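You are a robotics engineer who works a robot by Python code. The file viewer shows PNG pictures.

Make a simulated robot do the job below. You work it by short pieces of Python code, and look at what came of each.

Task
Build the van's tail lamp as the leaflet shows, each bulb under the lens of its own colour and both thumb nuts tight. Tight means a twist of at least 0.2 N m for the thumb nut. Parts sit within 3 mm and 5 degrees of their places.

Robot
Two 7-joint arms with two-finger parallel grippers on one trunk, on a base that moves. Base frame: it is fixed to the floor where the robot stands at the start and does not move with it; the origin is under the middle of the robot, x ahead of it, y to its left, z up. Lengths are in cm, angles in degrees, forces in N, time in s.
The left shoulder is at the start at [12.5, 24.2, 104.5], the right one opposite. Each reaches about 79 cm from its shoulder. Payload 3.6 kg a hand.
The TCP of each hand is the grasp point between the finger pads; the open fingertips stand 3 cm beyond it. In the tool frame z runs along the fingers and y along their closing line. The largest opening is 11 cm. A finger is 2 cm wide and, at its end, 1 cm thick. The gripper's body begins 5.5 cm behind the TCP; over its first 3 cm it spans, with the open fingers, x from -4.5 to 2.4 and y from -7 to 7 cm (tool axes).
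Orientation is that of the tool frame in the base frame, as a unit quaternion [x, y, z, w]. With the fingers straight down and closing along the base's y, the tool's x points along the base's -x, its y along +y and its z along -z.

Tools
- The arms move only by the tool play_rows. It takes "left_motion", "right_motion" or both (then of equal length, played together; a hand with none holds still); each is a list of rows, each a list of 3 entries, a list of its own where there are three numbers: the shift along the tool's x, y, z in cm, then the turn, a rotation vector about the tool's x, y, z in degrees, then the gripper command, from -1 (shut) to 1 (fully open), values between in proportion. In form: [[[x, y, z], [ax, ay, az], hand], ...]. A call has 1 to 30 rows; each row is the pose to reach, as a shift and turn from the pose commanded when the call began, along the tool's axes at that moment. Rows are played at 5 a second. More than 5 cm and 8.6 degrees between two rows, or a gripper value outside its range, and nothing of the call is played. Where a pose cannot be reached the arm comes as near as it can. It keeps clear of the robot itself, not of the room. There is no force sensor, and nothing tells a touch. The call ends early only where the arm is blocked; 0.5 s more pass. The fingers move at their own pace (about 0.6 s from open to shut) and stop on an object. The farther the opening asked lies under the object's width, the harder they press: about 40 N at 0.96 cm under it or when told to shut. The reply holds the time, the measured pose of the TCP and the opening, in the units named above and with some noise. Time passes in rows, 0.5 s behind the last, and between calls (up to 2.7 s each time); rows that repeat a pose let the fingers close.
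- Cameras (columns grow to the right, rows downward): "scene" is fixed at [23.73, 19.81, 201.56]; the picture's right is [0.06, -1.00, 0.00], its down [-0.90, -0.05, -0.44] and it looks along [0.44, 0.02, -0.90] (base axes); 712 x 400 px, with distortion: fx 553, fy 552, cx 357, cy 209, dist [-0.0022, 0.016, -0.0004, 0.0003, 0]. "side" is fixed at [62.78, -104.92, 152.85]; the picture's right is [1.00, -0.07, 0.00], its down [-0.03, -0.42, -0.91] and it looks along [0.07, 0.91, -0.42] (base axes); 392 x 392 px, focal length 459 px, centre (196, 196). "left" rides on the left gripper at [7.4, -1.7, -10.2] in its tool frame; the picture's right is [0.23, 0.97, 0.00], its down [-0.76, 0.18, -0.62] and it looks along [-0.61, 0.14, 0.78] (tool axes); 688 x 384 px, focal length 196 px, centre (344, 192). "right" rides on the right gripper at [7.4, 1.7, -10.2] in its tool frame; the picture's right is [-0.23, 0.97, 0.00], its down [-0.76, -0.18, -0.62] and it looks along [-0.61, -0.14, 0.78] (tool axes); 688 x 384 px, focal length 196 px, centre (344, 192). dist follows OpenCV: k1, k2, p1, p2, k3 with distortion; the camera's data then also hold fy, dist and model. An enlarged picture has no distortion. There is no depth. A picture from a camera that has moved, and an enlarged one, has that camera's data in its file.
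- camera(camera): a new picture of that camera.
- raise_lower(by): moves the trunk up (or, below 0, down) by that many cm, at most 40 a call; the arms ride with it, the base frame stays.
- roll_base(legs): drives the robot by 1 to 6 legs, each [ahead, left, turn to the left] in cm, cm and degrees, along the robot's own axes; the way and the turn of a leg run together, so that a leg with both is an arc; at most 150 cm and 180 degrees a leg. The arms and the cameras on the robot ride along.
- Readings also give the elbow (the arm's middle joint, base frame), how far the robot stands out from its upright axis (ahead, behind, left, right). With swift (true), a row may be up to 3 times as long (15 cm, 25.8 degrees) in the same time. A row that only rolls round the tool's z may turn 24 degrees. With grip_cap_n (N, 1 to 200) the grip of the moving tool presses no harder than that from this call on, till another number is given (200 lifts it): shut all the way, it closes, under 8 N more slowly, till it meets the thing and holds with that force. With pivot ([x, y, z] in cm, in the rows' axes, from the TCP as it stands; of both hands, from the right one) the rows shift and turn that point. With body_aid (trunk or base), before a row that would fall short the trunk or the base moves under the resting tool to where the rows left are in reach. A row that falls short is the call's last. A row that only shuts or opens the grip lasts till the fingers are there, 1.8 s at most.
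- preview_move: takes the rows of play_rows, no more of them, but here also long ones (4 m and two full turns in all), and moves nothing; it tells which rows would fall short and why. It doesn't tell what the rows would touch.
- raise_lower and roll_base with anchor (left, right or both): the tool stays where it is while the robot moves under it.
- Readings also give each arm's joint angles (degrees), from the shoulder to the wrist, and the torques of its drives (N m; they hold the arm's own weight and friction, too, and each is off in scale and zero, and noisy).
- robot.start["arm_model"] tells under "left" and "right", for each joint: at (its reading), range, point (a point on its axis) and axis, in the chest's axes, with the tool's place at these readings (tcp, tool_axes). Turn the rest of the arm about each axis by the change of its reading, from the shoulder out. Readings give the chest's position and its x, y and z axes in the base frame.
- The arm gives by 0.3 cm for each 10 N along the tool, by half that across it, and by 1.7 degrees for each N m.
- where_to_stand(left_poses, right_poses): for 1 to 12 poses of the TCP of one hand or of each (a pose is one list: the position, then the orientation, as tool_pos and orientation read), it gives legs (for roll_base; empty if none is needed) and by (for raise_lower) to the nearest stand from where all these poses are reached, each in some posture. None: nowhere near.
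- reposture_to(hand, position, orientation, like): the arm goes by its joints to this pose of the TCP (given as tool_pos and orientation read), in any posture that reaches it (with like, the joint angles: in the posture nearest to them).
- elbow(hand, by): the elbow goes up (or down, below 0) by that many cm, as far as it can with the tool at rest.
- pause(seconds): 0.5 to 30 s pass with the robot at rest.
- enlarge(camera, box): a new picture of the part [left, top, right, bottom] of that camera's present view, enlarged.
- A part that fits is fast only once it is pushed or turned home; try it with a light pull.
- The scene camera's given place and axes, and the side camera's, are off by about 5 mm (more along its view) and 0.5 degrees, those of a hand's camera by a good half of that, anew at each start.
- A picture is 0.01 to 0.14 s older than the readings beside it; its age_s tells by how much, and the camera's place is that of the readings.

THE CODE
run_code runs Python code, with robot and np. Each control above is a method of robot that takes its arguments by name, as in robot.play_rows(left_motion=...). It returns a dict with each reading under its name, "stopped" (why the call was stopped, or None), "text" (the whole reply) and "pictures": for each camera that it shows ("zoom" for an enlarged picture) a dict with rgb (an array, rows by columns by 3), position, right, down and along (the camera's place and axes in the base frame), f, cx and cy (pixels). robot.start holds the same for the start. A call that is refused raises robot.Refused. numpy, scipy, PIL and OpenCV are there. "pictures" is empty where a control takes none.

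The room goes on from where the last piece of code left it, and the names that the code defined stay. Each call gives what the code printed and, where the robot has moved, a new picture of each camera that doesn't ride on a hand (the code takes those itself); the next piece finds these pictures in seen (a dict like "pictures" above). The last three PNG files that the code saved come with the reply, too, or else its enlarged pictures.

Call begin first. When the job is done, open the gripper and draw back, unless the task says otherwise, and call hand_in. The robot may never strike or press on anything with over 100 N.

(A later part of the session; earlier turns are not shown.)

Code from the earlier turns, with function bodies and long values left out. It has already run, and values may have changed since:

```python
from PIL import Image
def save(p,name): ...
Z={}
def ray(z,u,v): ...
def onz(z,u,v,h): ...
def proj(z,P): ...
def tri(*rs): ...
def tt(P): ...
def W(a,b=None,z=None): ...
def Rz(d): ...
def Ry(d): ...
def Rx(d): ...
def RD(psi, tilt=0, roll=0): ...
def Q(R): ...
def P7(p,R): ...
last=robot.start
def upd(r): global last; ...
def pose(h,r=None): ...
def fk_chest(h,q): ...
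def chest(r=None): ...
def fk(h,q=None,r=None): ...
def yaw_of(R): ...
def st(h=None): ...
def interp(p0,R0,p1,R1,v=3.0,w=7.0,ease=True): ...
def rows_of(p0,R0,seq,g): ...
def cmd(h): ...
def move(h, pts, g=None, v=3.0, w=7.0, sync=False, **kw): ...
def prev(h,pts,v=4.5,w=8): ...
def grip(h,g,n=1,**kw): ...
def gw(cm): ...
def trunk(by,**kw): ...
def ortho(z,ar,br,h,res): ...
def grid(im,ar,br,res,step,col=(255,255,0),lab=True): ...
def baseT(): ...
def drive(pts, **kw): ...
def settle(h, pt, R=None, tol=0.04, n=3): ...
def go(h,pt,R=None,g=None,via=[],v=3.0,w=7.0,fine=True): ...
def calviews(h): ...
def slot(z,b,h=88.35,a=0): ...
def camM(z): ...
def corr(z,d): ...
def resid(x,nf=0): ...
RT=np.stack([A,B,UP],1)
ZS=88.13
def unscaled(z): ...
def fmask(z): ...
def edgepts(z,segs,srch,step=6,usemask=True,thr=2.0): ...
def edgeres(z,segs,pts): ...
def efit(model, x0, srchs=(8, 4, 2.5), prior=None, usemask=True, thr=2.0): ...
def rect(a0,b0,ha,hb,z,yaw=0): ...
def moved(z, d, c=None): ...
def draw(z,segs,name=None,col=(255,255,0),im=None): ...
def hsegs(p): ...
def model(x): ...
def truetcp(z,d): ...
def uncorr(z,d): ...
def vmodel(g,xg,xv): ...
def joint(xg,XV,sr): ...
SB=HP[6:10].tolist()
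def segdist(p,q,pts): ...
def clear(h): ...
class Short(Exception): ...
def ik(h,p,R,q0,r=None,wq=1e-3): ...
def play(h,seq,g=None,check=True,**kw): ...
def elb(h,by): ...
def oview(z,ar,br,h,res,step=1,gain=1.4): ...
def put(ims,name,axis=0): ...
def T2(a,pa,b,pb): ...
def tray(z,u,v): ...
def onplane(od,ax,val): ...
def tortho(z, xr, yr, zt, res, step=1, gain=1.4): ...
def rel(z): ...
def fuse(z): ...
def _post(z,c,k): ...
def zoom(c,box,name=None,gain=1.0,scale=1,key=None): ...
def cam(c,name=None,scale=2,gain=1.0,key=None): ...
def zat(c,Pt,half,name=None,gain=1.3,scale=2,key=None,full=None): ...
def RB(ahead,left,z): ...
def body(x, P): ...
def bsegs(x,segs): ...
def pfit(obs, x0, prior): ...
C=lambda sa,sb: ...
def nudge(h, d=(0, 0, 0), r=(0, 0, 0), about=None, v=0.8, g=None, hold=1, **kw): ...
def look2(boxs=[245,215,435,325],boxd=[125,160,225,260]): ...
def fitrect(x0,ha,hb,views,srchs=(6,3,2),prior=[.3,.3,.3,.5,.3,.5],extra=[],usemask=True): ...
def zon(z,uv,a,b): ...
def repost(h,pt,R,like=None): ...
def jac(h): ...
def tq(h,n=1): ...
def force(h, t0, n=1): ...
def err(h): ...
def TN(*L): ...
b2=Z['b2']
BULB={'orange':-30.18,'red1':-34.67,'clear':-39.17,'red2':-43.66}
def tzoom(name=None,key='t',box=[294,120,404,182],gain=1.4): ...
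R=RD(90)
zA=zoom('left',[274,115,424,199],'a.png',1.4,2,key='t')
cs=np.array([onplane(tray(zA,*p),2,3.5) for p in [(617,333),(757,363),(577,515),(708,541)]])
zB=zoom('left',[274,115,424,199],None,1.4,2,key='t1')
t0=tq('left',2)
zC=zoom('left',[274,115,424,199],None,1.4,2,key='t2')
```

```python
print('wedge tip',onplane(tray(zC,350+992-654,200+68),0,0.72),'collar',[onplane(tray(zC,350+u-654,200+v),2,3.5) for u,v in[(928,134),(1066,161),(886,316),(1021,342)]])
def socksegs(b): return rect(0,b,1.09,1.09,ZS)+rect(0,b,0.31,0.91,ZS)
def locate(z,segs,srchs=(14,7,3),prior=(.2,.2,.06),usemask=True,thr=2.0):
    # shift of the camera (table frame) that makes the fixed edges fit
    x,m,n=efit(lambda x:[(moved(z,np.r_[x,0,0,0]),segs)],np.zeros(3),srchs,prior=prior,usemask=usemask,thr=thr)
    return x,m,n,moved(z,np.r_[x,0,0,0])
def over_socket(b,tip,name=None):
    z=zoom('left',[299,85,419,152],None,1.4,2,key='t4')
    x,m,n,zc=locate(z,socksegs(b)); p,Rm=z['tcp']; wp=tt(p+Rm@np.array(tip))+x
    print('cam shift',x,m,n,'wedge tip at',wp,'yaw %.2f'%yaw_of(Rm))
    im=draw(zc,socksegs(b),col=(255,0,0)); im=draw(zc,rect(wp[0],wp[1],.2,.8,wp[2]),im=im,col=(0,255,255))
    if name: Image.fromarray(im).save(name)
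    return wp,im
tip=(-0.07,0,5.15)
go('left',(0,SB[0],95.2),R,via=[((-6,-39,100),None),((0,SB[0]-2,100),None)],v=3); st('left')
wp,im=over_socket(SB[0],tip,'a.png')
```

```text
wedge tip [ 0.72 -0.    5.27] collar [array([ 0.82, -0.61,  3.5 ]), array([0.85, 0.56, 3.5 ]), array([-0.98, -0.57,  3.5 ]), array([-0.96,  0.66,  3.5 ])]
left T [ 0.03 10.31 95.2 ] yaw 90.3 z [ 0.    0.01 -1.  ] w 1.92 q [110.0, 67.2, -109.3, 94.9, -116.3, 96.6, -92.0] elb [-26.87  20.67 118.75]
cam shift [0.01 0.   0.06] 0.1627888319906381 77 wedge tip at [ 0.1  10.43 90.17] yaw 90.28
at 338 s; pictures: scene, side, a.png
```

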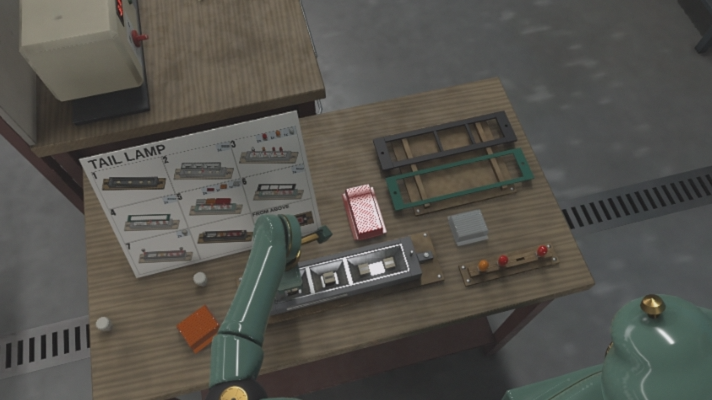

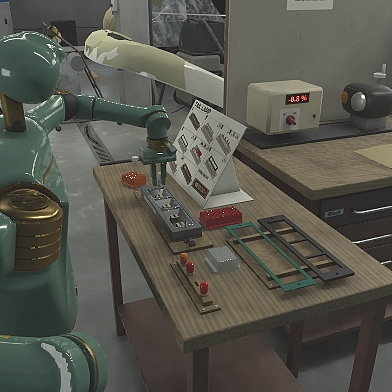

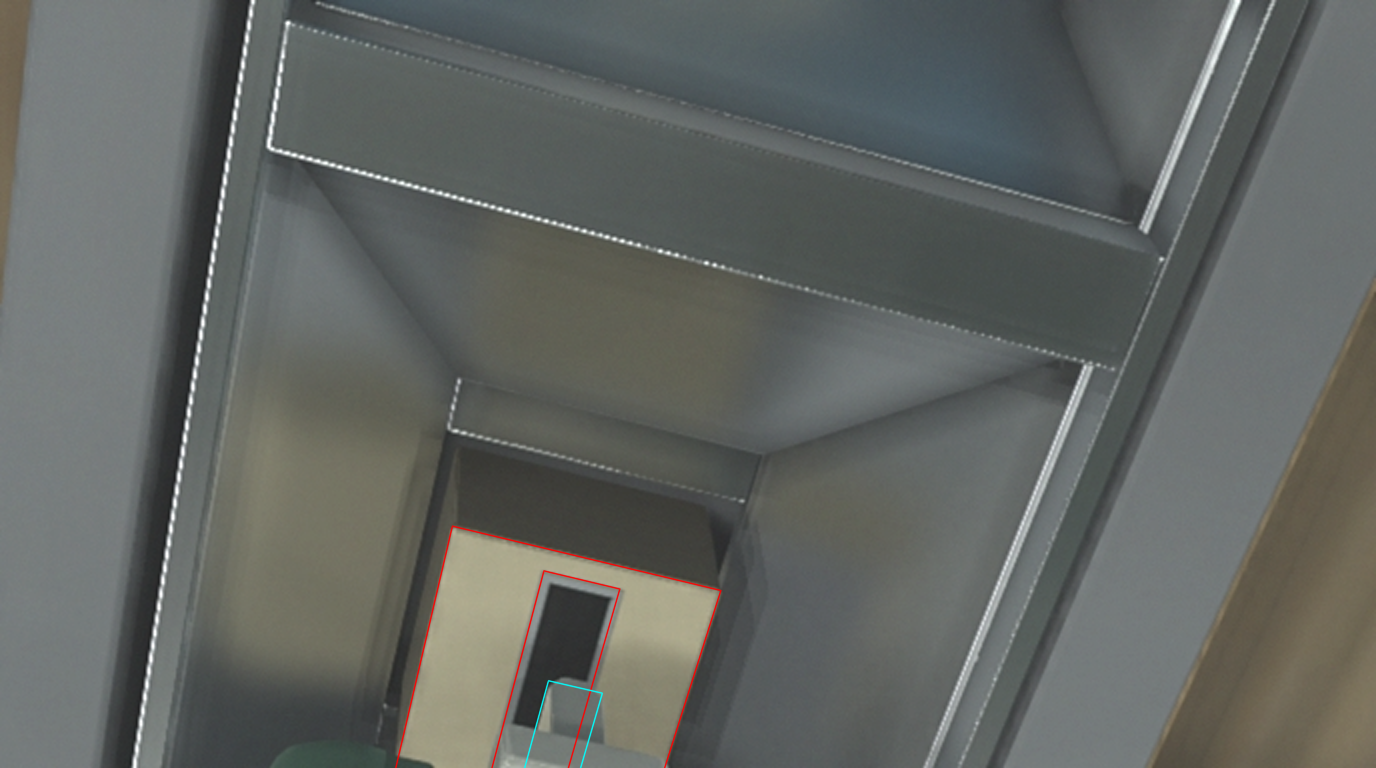

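```python
tip=(-0.07,0,5.25)
def over_socket(b,tip,name=None):
    z=zoom('left',[288,112,404,177],None,1.4,2,key='t4')
    x,m,n,zc=locate(z,socksegs(b)); p,Rm=z['tcp']; wp=tt(p+Rm@np.array(tip))+x
    print('cam shift',x,round(m,2),n,'wedge tip at',wp,'yaw %.2f'%yaw_of(Rm))
    im=draw(zc,socksegs(b),col=(255,0,0)); im=draw(zc,rect(wp[0],wp[1],.2,.8,wp[2]),im=im,col=(0,255,255))
    if name: Image.fromarray(im).save(name)
    return wp,im
nudge('left',(-wp[0],SB[0]-wp[1],88.5-(wp[2]-.1)),v=0.6)
wp,im=over_socket(SB[0],tip)
if np.hypot(wp[0],wp[1]-SB[0])>0.05:
    nudge('left',(-wp[0],SB[0]-wp[1],0)); wp,im=over_socket(SB[0],tip)
put([im],'a.png')
```

```text
cam shift [ 0.11 -0.01  0.07] 0.18 89 wedge tip at [ 0.1  10.57 88.43] yaw 90.46
cam shift [ 0.1  -0.04  0.  ] 0.23 93 wedge tip at [ 0.03 10.57 88.51] yaw 90.43
at 339 s; pictures: scene, side, a.png
```

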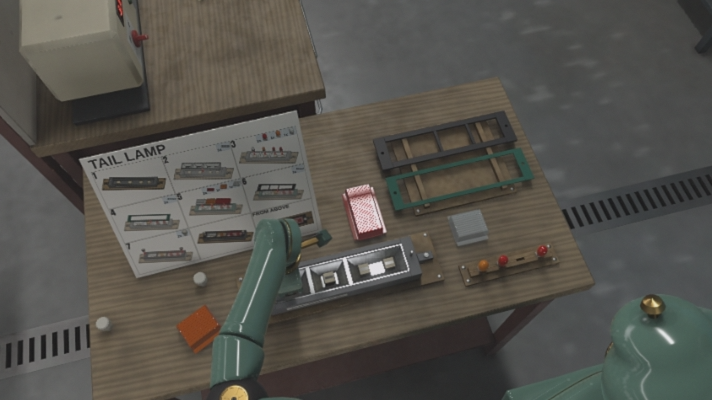

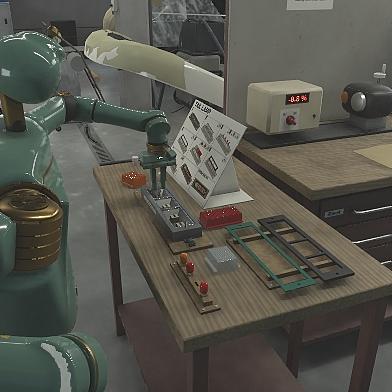

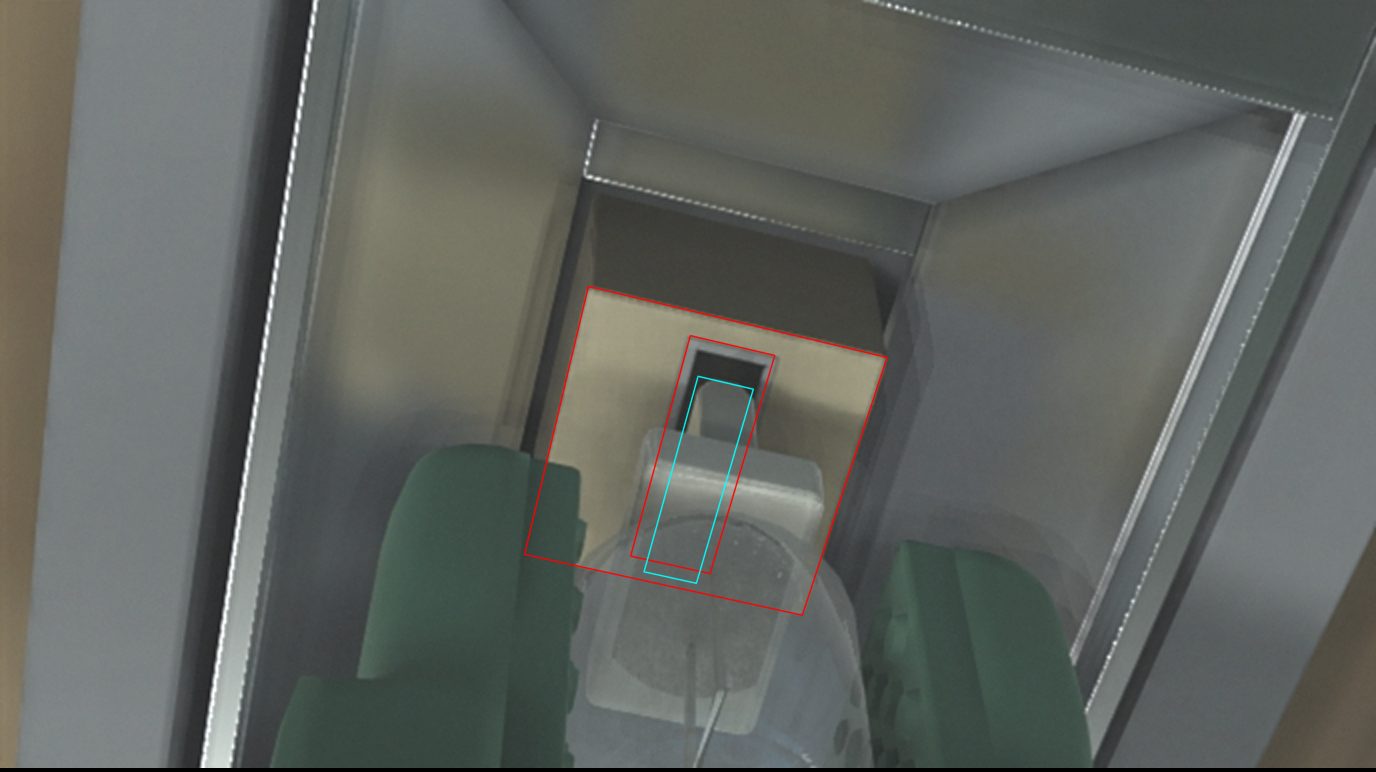

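```python
def push(h,steps,Fmax,t0=None,shots=None):
    t0=tq(h,3) if t0 is None else t0; out=[]
    for d in steps:
        ok=nudge(h,(0,0,-d),v=0.2); F=force(h,t0,2)
        print('cmd %.2f'%tt(cmd(h)[0])[2],'at',tt(pose(h)[0]),'lag',err(h),'F',F,'w',last[h+'_gripper_width'])
        if shots: out.append(shots())
        if F[2]<-Fmax or not ok: break
    return t0,out
shot=lambda: zoom('left',[288,112,404,177],None,1.4,1,key='t5')['im'][100:384,220:470]
t0,ims=push('left',[.4,.3,.3,.2,.2,.2,.2],12,shots=shot)
put([np.hstack(ims[:4]),np.hstack(ims[4:])] if len(ims)>4 else [np.hstack(ims)],'a.png')
zoom('side',[135,175,195,235],'b.png',1.3,2)
```

```text
cmd 93.23 at [-0.1  10.75 93.42] lag [0.09 0.03 0.19] F [-0.58  0.22  0.41] w 1.92
cmd 92.93 at [-0.09 10.71 92.94] lag [ 0.1  -0.    0.01] F [ 1.05 -0.12 -0.39] w 1.92
cmd 92.63 at [-0.17 10.58 92.73] lag [ 0.03 -0.14  0.1 ] F [ 1.25  0.3  -0.11] w 1.92
cmd 92.43 at [-0.19 10.58 92.49] lag [ 0.01 -0.13  0.06] F [ 1.34 -0.27 -0.7 ] w 1.92
cmd 92.23 at [-0.15 10.68 92.26] lag [ 0.05 -0.04  0.03] F [ 1.44 -0.05 -0.96] w 1.92
cmd 92.03 at [-0.19 10.68 92.2 ] lag [ 0.01 -0.04  0.17] F [ 1.32 -0.16 -0.97] w 1.92
cmd 91.83 at [-0.2  10.69 92.24] lag [ 0.   -0.02  0.41] F [ 2.9   1.38 -4.76] w 1.91
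at 348 s; pictures: scene, side, a.png, b.png
```

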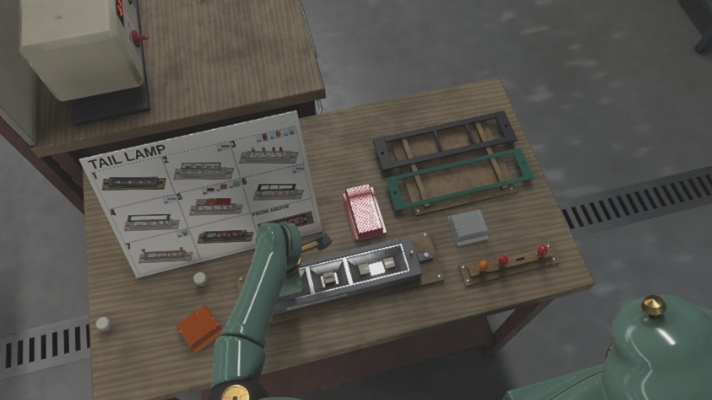

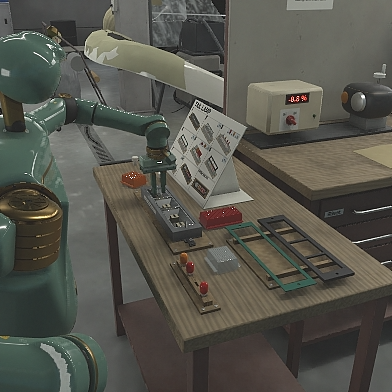

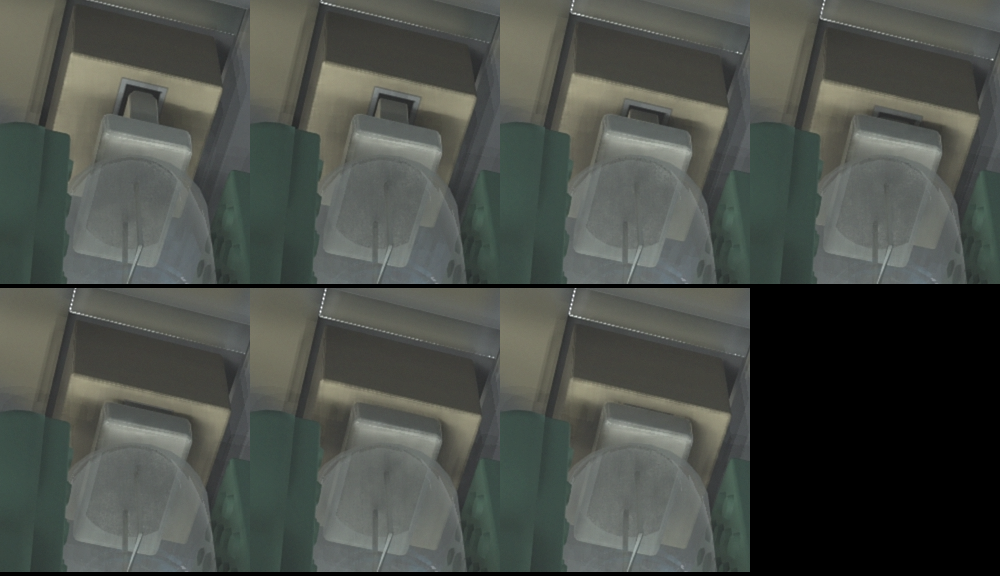

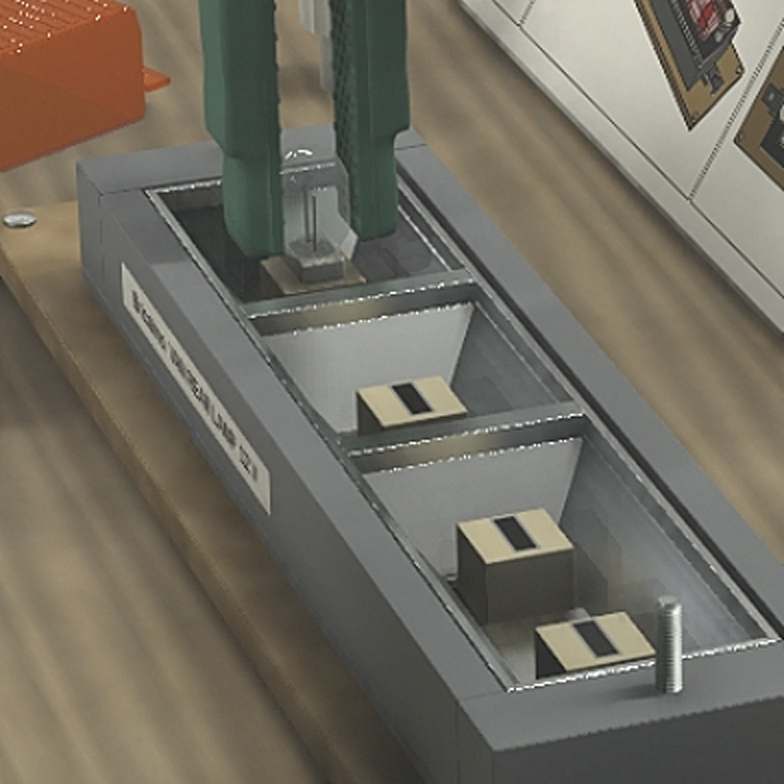

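```python
shot=lambda: zoom('left',[288,112,404,177],None,1.4,2,key='t5')['im'][250:600,500:900]
_,ims=push('left',[.15,.15,.15],11,t0=t0,shots=shot)
zc=tt(cmd('left')[0])[2]
_,ims2=push('left',[zc-92.15,-.15,-.15,-.1],50,t0=t0,shots=shot)
put([np.hstack(ims),np.hstack(ims2)],'a.png')
```

```text
cmd 91.68 at [-0.2  10.68 92.23] lag [ 0.   -0.03  0.55] F [ 2.24 -1.53 -7.33] w 1.91
cmd 91.53 at [-0.2  10.68 92.23] lag [ 0.   -0.03  0.7 ] F [ 3.65 -0.11 -9.15] w 1.91
cmd 91.38 at [-0.07 10.55 92.04] lag [ 0.13 -0.17  0.66] F [  3.68  -2.07 -10.21] w 1.9
cmd 92.15 at [-0.11 10.61 92.1 ] lag [ 0.08 -0.1  -0.05] F [-3.46  1.91  3.59] w 1.92
cmd 92.30 at [-0.16 10.54 92.37] lag [ 0.04 -0.17  0.07] F [ 0.17 -0.08 -0.04] w 1.88
cmd 92.45 at [-0.22 10.72 92.6 ] lag [-0.02  0.01  0.15] F [0.8  0.04 0.21] w 1.88
cmd 92.55 at [-0.2  10.64 92.74] lag [-0.   -0.07  0.19] F [0.6  0.12 0.48] w 1.88
at 356 s; pictures: scene, side, a.png
```

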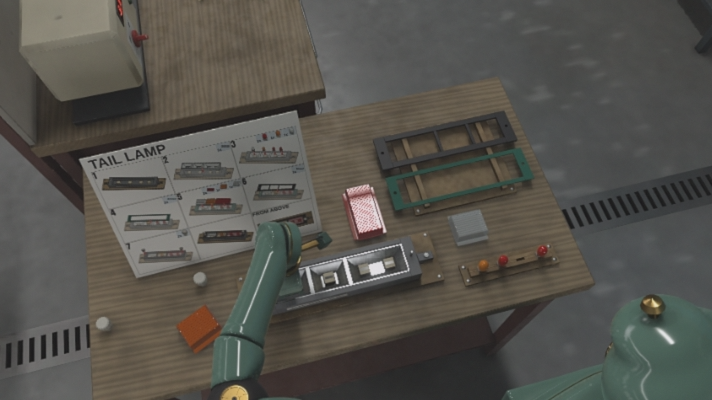

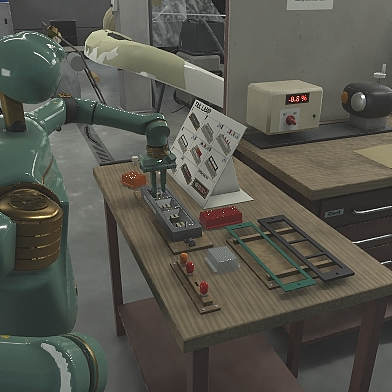

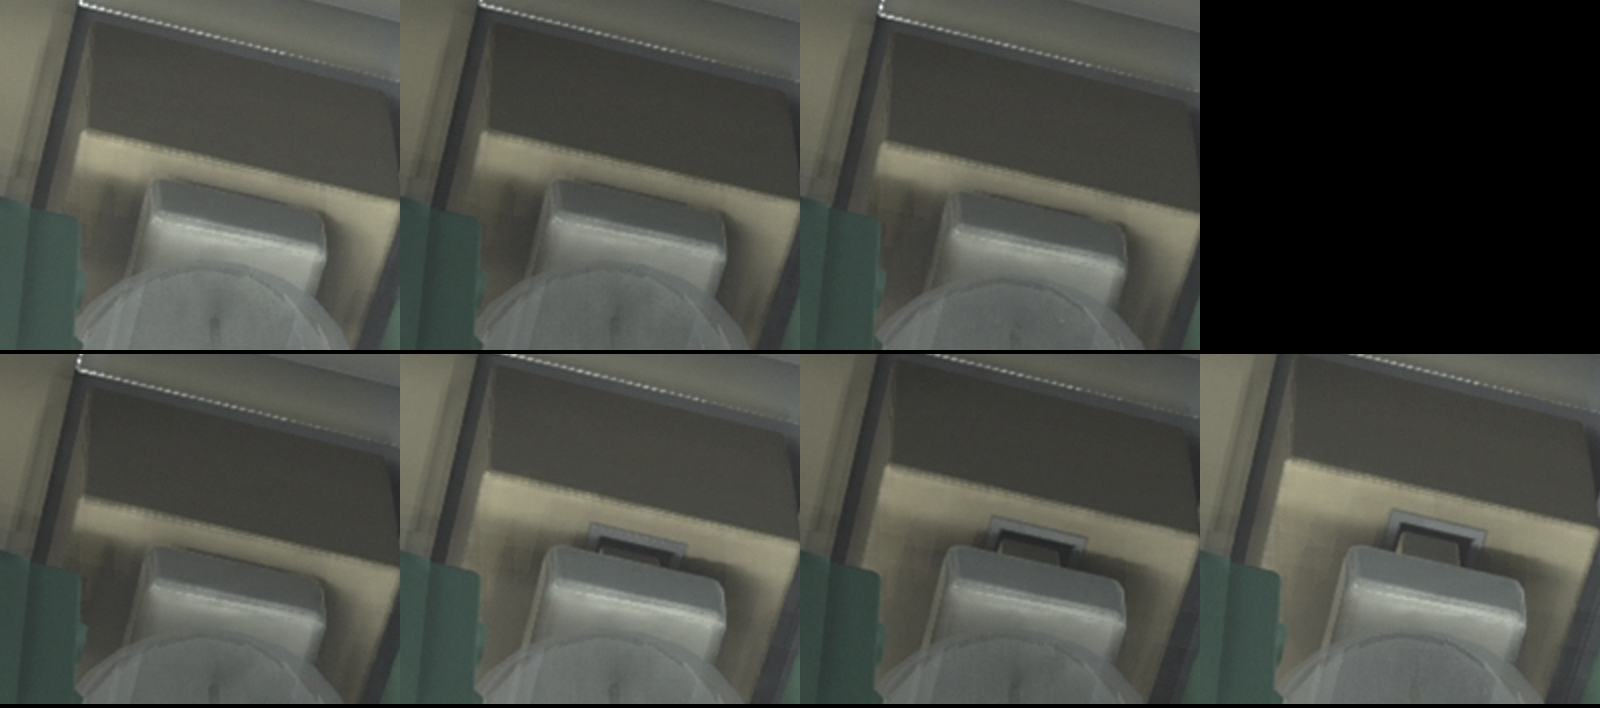

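```python
_,ims=push('left',[.25,.25,.25,.2,.1],8.5,t0=t0,shots=shot)
zc=tt(cmd('left')[0])[2]
_,ims2=push('left',[zc-91.9,-.1,-.08],50,t0=t0,shots=shot)
put([np.hstack(ims[-4:]),np.hstack(ims2)],'a.png')
```

```text
cmd 92.30 at [-0.06 10.52 92.42] lag [ 0.14 -0.19  0.12] F [ 0.09  0.13 -0.45] w 1.88
cmd 92.05 at [-0.07 10.63 92.2 ] lag [ 0.13 -0.08  0.15] F [ 0.71 -0.06 -0.46] w 1.88
cmd 91.80 at [-0.07 10.68 92.13] lag [ 0.12 -0.04  0.33] F [ 0.85 -0.16 -2.99] w 1.88
cmd 91.60 at [-0.08 10.67 92.13] lag [ 0.12 -0.05  0.53] F [ 1.36 -1.18 -5.35] w 1.89
cmd 91.50 at [-0.08 10.67 92.13] lag [ 0.12 -0.05  0.63] F [-1.16 -0.95 -5.96] w 1.9
cmd 91.90 at [-0.07 10.68 92.12] lag [ 0.12 -0.04  0.22] F [ 0.8  -0.14 -1.01] w 1.9
cmd 92.00 at [-0.07 10.68 92.13] lag [ 0.12 -0.04  0.13] F [-2.71  1.37  2.51] w 1.9
cmd 92.08 at [-0.07 10.67 92.13] lag [ 0.13 -0.04  0.05] F [1.02 1.23 2.92] w 1.9
at 365 s; pictures: scene, side, a.png
```

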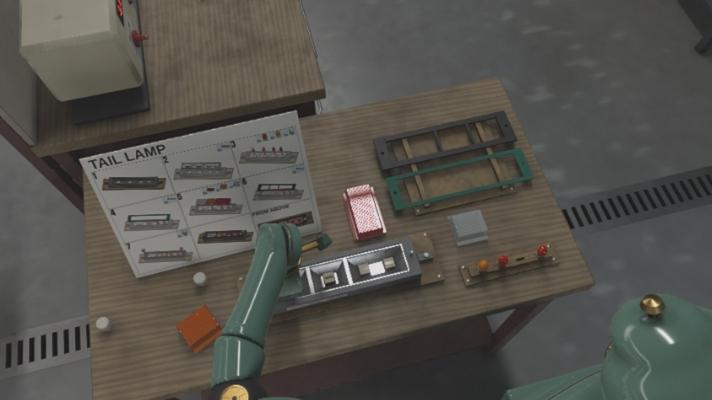

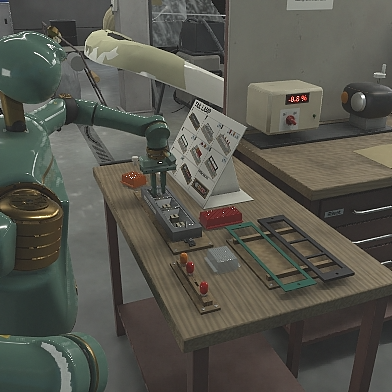

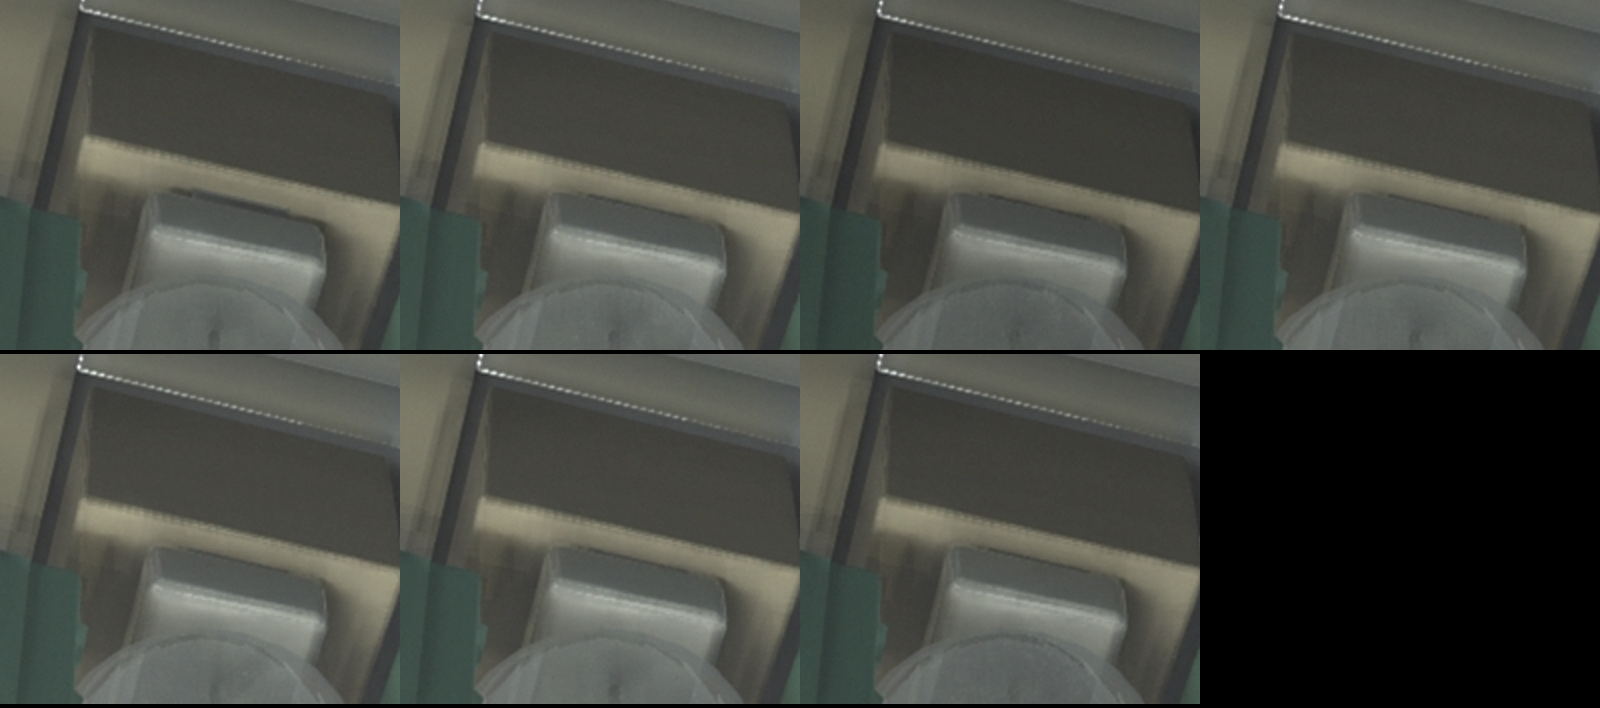

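```python
push('left',[.35,.3],12,t0=t0)
nudge('left',(0,0,0.4),v=0.2); grip('left',gw(3.2),3)
nudge('left',(0,0,4),v=1); 
zat('left',(0,SB[0],89),70,'a.png',key='t6')
def fetch_bulb(name):
    b=BULB[name]; R=RD(90); p=tt(cmd('left')[0])
    go('left',(-6.11,b,96),R,g=gw(3.8),via=[((p[0],p[1],99),R),((-6,b,99),R)])
    go('left',(-6.11,b,91.05),R,v=1.5); st('left')
    return zoom('left',[274,115,424,199],'b.png',1.4,2,key='t')
zA=fetch_bulb('orange')
```

```text
cmd 91.73 at [-0.07 10.67 92.13] lag [ 0.13 -0.04  0.4 ] F [ 3.   -0.67 -4.7 ] w 1.9
cmd 91.43 at [-0.08 10.67 92.12] lag [ 0.12 -0.05  0.69] F [ 3.6  -1.83 -8.4 ] w 1.9
left T [ -6.14 -30.16  91.04] yaw 90.2 z [ 0.  0. -1.] w 3.79 q [95.9, 14.6, -100.7, 100.4, -123.4, 95.0, -31.9] elb [-10.74  -2.16 115.76]
at 379 s; pictures: scene, side, a.png, b.png
```

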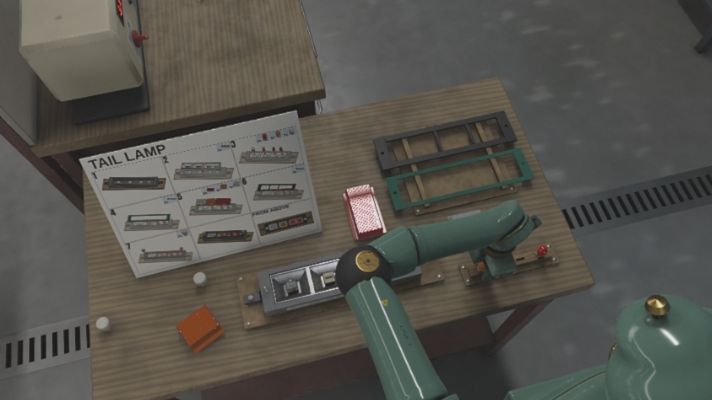

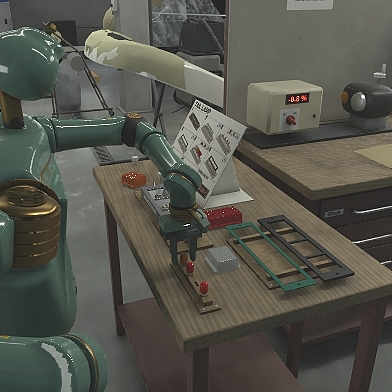

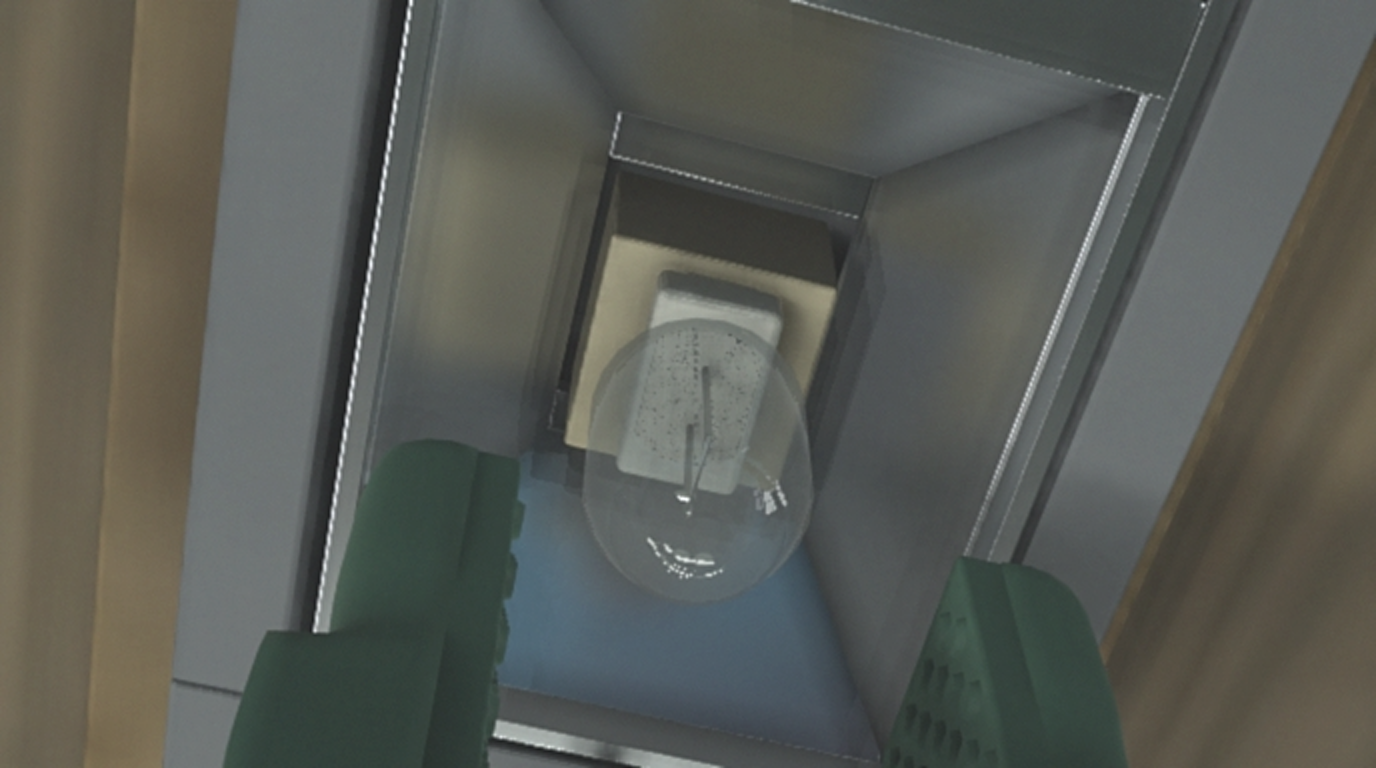

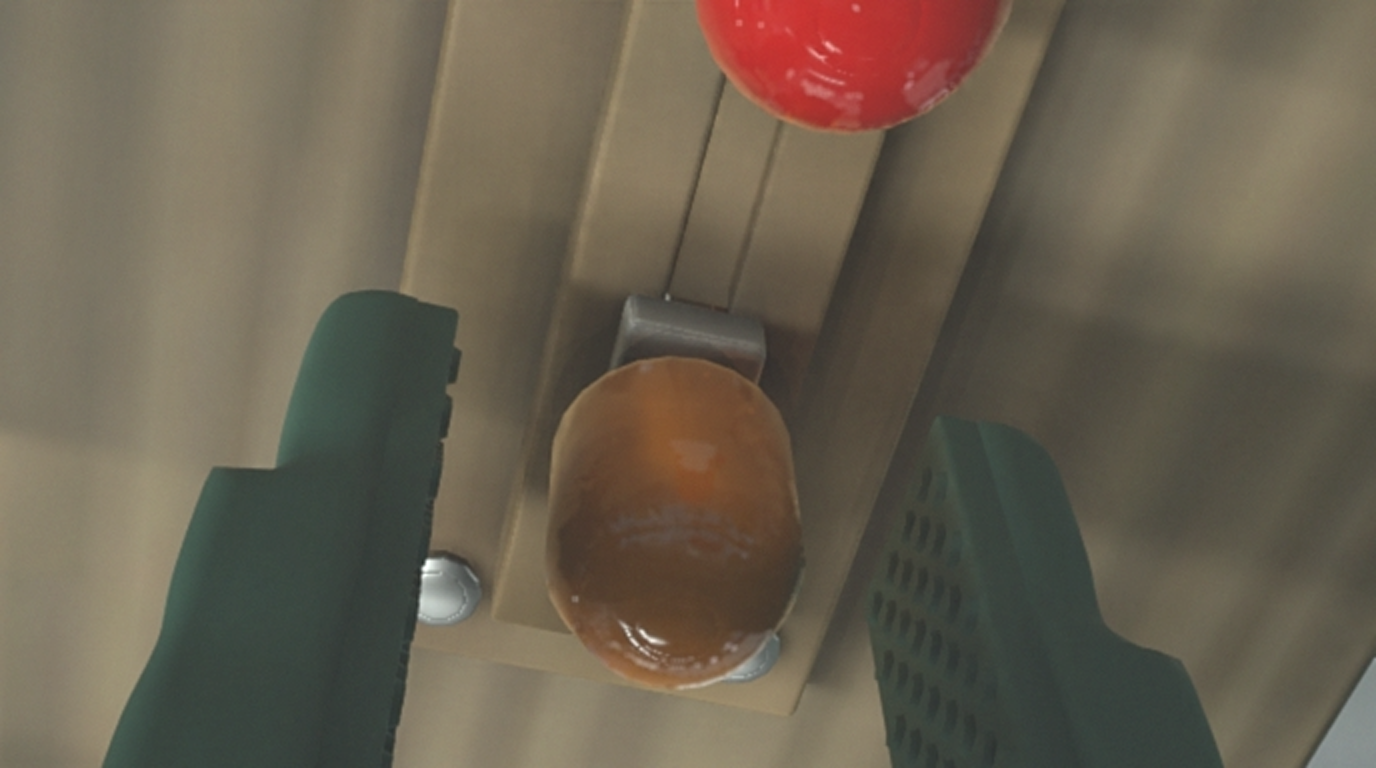

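```python
print([onplane(tray(zA,*p),2,3.55) for p in [(624,322),(765,352)]])
def take_bulb(sb,tip):
    grip('left',gw(2.6),2,grip_cap_n=12); grip('left',-1,6); w=last['left_gripper_width']; print('w',w)
    assert 1.7<w<2.1
    nudge('left',(0,0,1.5),v=0.3); p=tt(cmd('left')[0])
    go('left',(0,sb,95.2),RD(90),via=[((p[0],p[1],99.5),None),((0,sb,99.5),None)],v=3); st('left')
    return over_socket(sb,tip,'a.png')
tip=(0.03,0,5.27)
wp,im=take_bulb(SB[1],tip)
```

```text
[array([ 0.9 , -0.63,  3.55]), array([0.91, 0.57, 3.55])]
w 1.9
left T [ 0.04  2.35 95.26] yaw 89.8 z [-0.  0. -1.] w 1.9 q [106.9, 59.9, -107.1, 100.7, -116.3, 95.0, -78.7] elb [-23.44  18.32 119.24]
cam shift [ 0.09 -0.02  0.06] 0.21 109 wedge tip at [ 0.13  2.27 90.  ] yaw 89.77
at 389 s; pictures: scene, side, a.png
```

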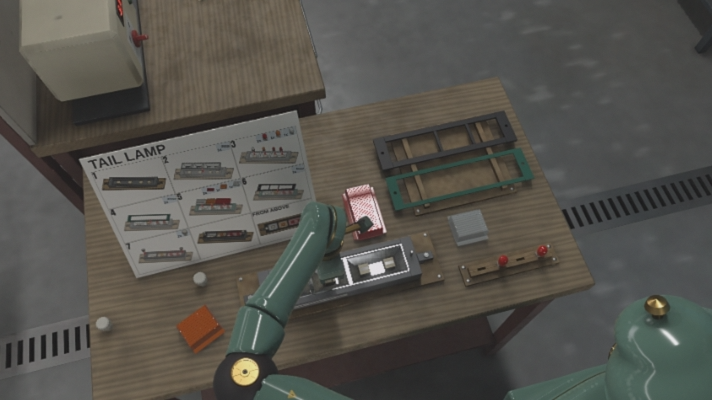

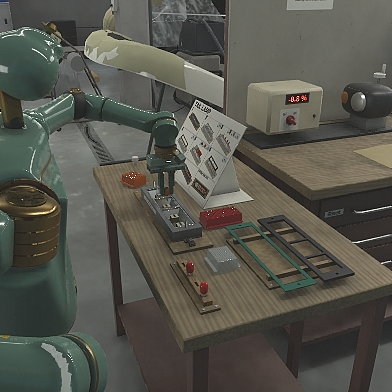

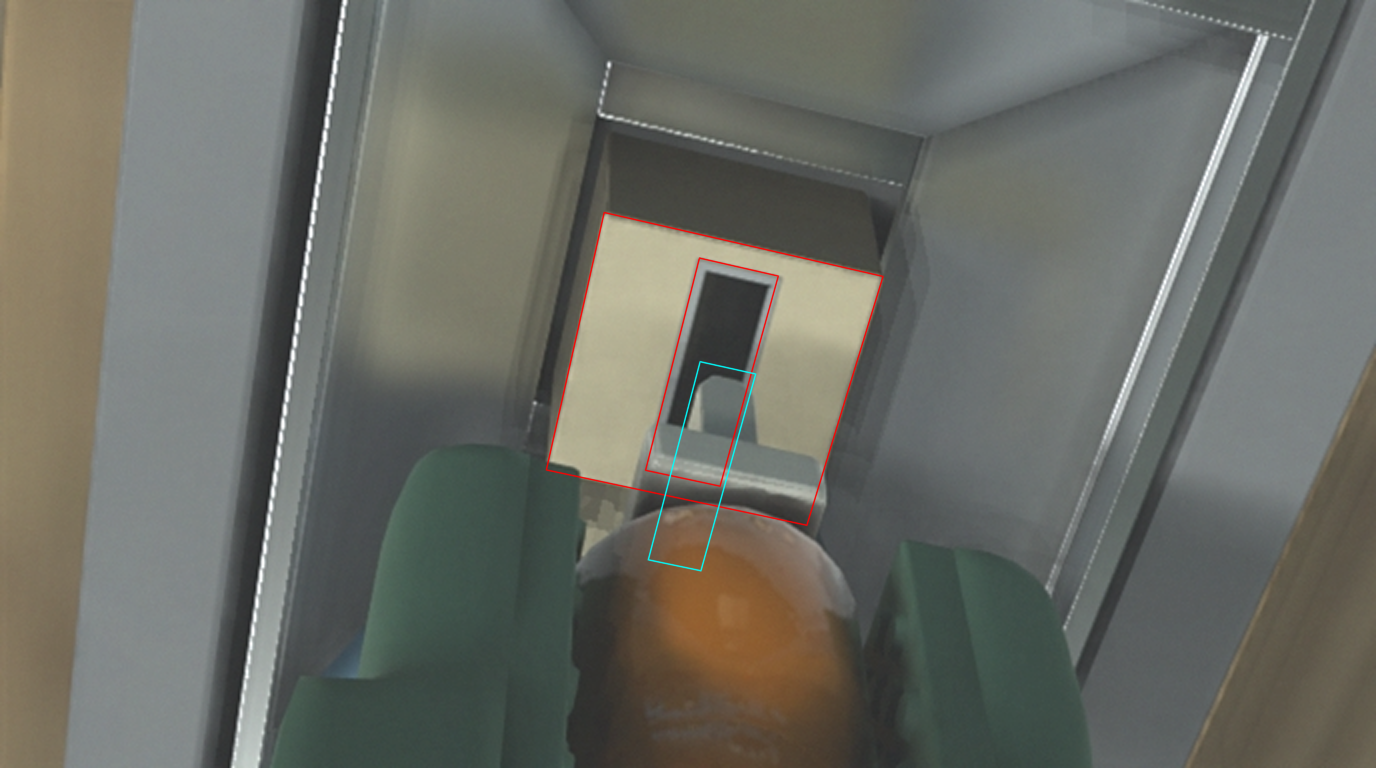

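```python
def seat_bulb(sb,tip):
    wp,im=over_socket(sb,tip)
    nudge('left',(-wp[0],sb-wp[1],88.5-wp[2]),v=0.6)
    for i in range(3):
        wp,im=over_socket(sb,tip)
        if np.hypot(wp[0],wp[1]-sb)<0.06: break
        nudge('left',(-wp[0],sb-wp[1],0))
    assert np.hypot(wp[0],wp[1]-sb)<0.12
    t0,ims=push('left',[.5,.4,.4,.25,.2,.15,.15,.1,.1],8,shots=shot)
    zs_=tt(pose('left')[0])[2]; zc=tt(cmd('left')[0])[2]
    _,ims2=push('left',[zc-(zs_-0.25),-.1,-.08],50,t0=t0,shots=shot)
    put([np.hstack([im[250:600,500:900]]+ims[:1]+ims[2:3]),np.hstack(ims[-1:]+ims2[-2:])],'a.png')
    return t0
tip=(-0.04,0,5.27)
t0=seat_bulb(SB[1],tip)
```

```text
cam shift [ 0.09 -0.02  0.07] 0.3 109 wedge tip at [ 0.13  2.34 90.  ] yaw 89.77
cam shift [ 0.12 -0.18  0.09] 0.35 99 wedge tip at [-0.08  2.31 88.48] yaw 89.80
cam shift [ 0.13 -0.17  0.08] 0.3 102 wedge tip at [-0.05  2.33 88.42] yaw 89.80
cam shift [ 0.04 -0.06  0.04] 0.3 99 wedge tip at [ 0.01  2.44 88.38] yaw 89.81
cmd 93.20 at [-0.17  2.48 93.23] lag [-0.17 -0.08  0.03] F [-0.2   0.77  0.33] w 1.9
cmd 92.80 at [-0.08  2.44 92.82] lag [-0.08 -0.12  0.02] F [ 0.81 -0.35 -0.6 ] w 1.9
cmd 92.40 at [-0.02  2.56 92.32] lag [-0.02 -0.   -0.08] F [-0.51  0.39  0.62] w 1.9
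cmd 92.15 at [-0.16  2.5  92.14] lag [-0.17 -0.06 -0.01] F [ 1.52  3.42 -0.38] w 1.91
cmd 91.95 at [-0.17  2.49 92.14] lag [-0.17 -0.07  0.19] F [ 0.89  0.03 -3.37] w 1.88
cmd 91.80 at [-0.17  2.49 92.14] lag [-0.17 -0.07  0.34] F [ 1.64 -1.41 -6.73] w 1.89
cmd 91.65 at [-0.14  2.48 92.14] lag [-0.14 -0.08  0.49] F [ 3.08 -2.54 -9.42] w 1.91
cmd 91.89 at [-0.14  2.48 92.13] lag [-0.14 -0.08  0.24] F [ 0.72 -0.42 -3.19] w 1.89
cmd 91.99 at [-0.14  2.48 92.13] lag [-0.14 -0.08  0.14] F [ 1.16 -0.78 -3.72] w 1.89
cmd 92.07 at [-0.13  2.48 92.13] lag [-0.13 -0.08  0.06] F [ 1.76  2.55 -2.42] w 1.89
at 404 s; pictures: scene, side, a.png
```

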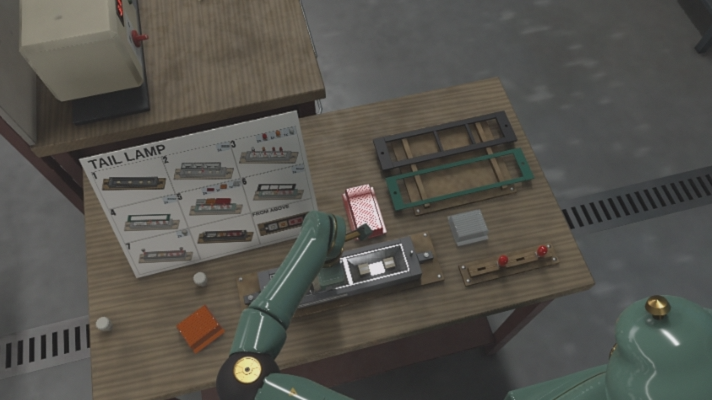

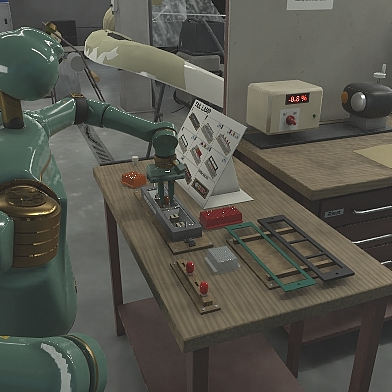

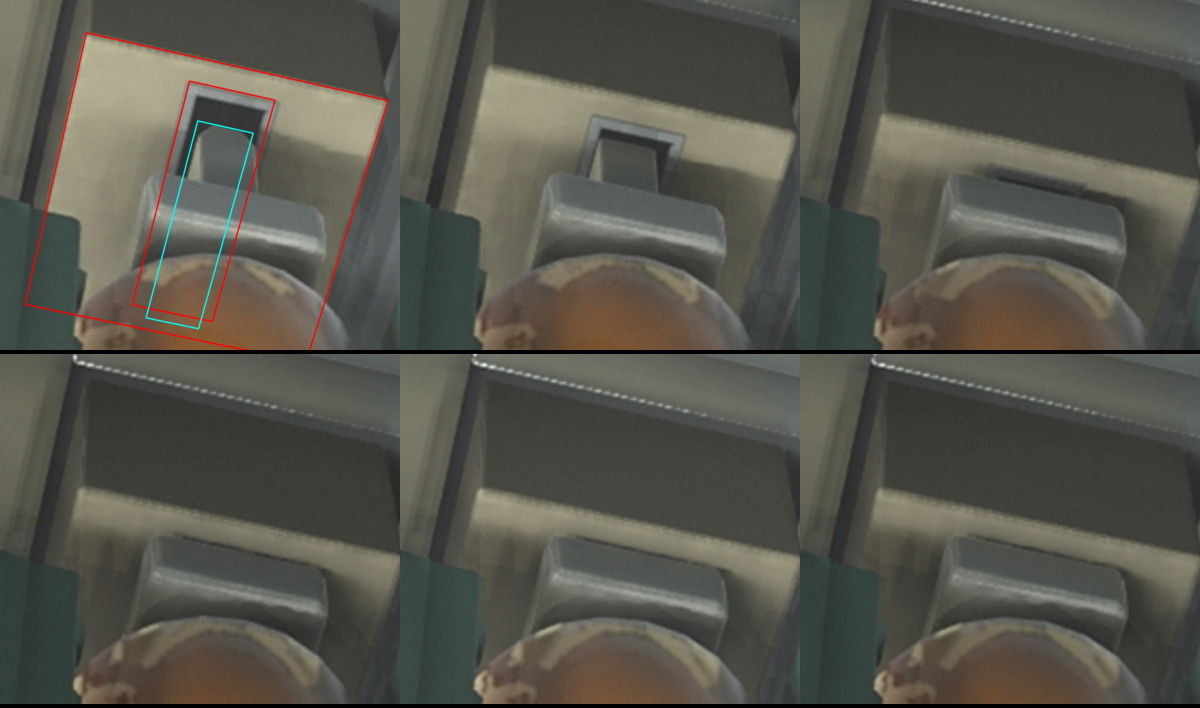

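```python
def pulltest(t0,Fp=2.2,n=7,step=0.06,shot=shot):
    z0=tt(pose('left')[0])[2]; ims=[shot()]
    for i in range(n):
        nudge('left',(0,0,step),v=0.2); F=force('left',t0,3); z=tt(pose('left')[0])[2]
        print('cmd %.2f rise %.2f'%(tt(cmd('left')[0])[2],z-z0),F)
        if F[2]>Fp or z-z0>0.2: break
    ims.append(shot()); return ims,F[2]>Fp and z-z0<0.15
ims,ok=pulltest(t0); print(ok); put(ims,'a.png',1)
```

```text
cmd 92.13 rise 0.00 [ 1.04  3.25 -0.3 ]
cmd 92.19 rise 0.00 [0.57 1.11 1.48]
cmd 92.25 rise 0.00 [1.45 3.69 3.08]
True
at 408 s; pictures: scene, side, a.png
```

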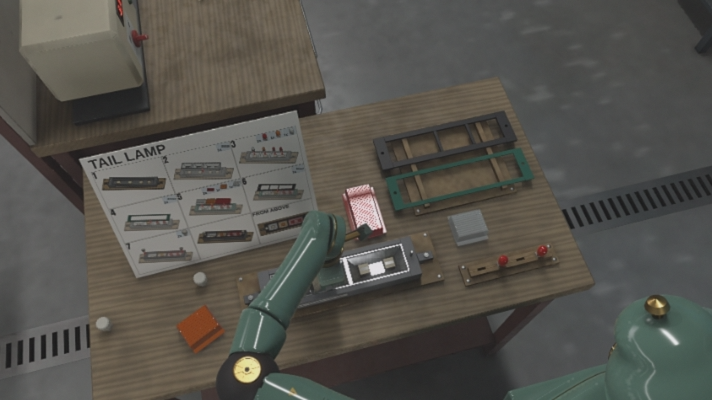

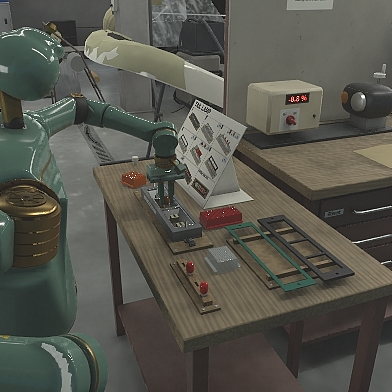

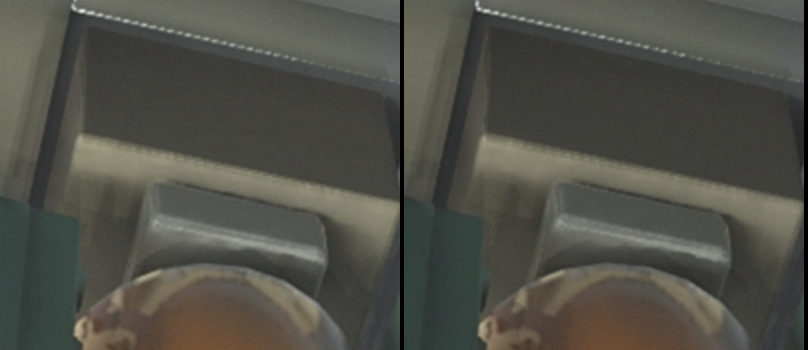

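```python
def finish_bulb(t0,sb):
    push('left',[.3,.2,.12,.1],8.5,t0=t0)
    nudge('left',(0,0,0.35),v=0.2); grip('left',gw(3.2),3)
    nudge('left',(0,0,4),v=1); zat('left',(0,sb,89),70,'a.png',key='t6')
finish_bulb(t0,SB[1])
zA=fetch_bulb('red1')
```

```text
cmd 91.95 at [-0.13  2.49 92.13] lag [-0.13 -0.07  0.18] F [ 1.91  2.75 -1.31] w 1.9
cmd 91.75 at [-0.13  2.48 92.13] lag [-0.13 -0.08  0.38] F [ 2.79  1.52 -4.6 ] w 1.9
cmd 91.63 at [-0.13  2.48 92.11] lag [-0.13 -0.08  0.48] F [ 3.55  0.75 -7.97] w 1.9
cmd 91.53 at [-0.13  2.48 92.11] lag [-0.13 -0.08  0.58] F [ 3.72  0.71 -8.07] w 1.9
left T [ -5.92 -34.69  90.91] yaw 90.0 z [ 0.  0. -1.] w 3.81 q [95.6, 6.2, -100.5, 92.6, -122.5, 95.2, -31.5] elb [-10.36  -6.65 115.66]
at 424 s; pictures: scene, side, a.png, b.png
```

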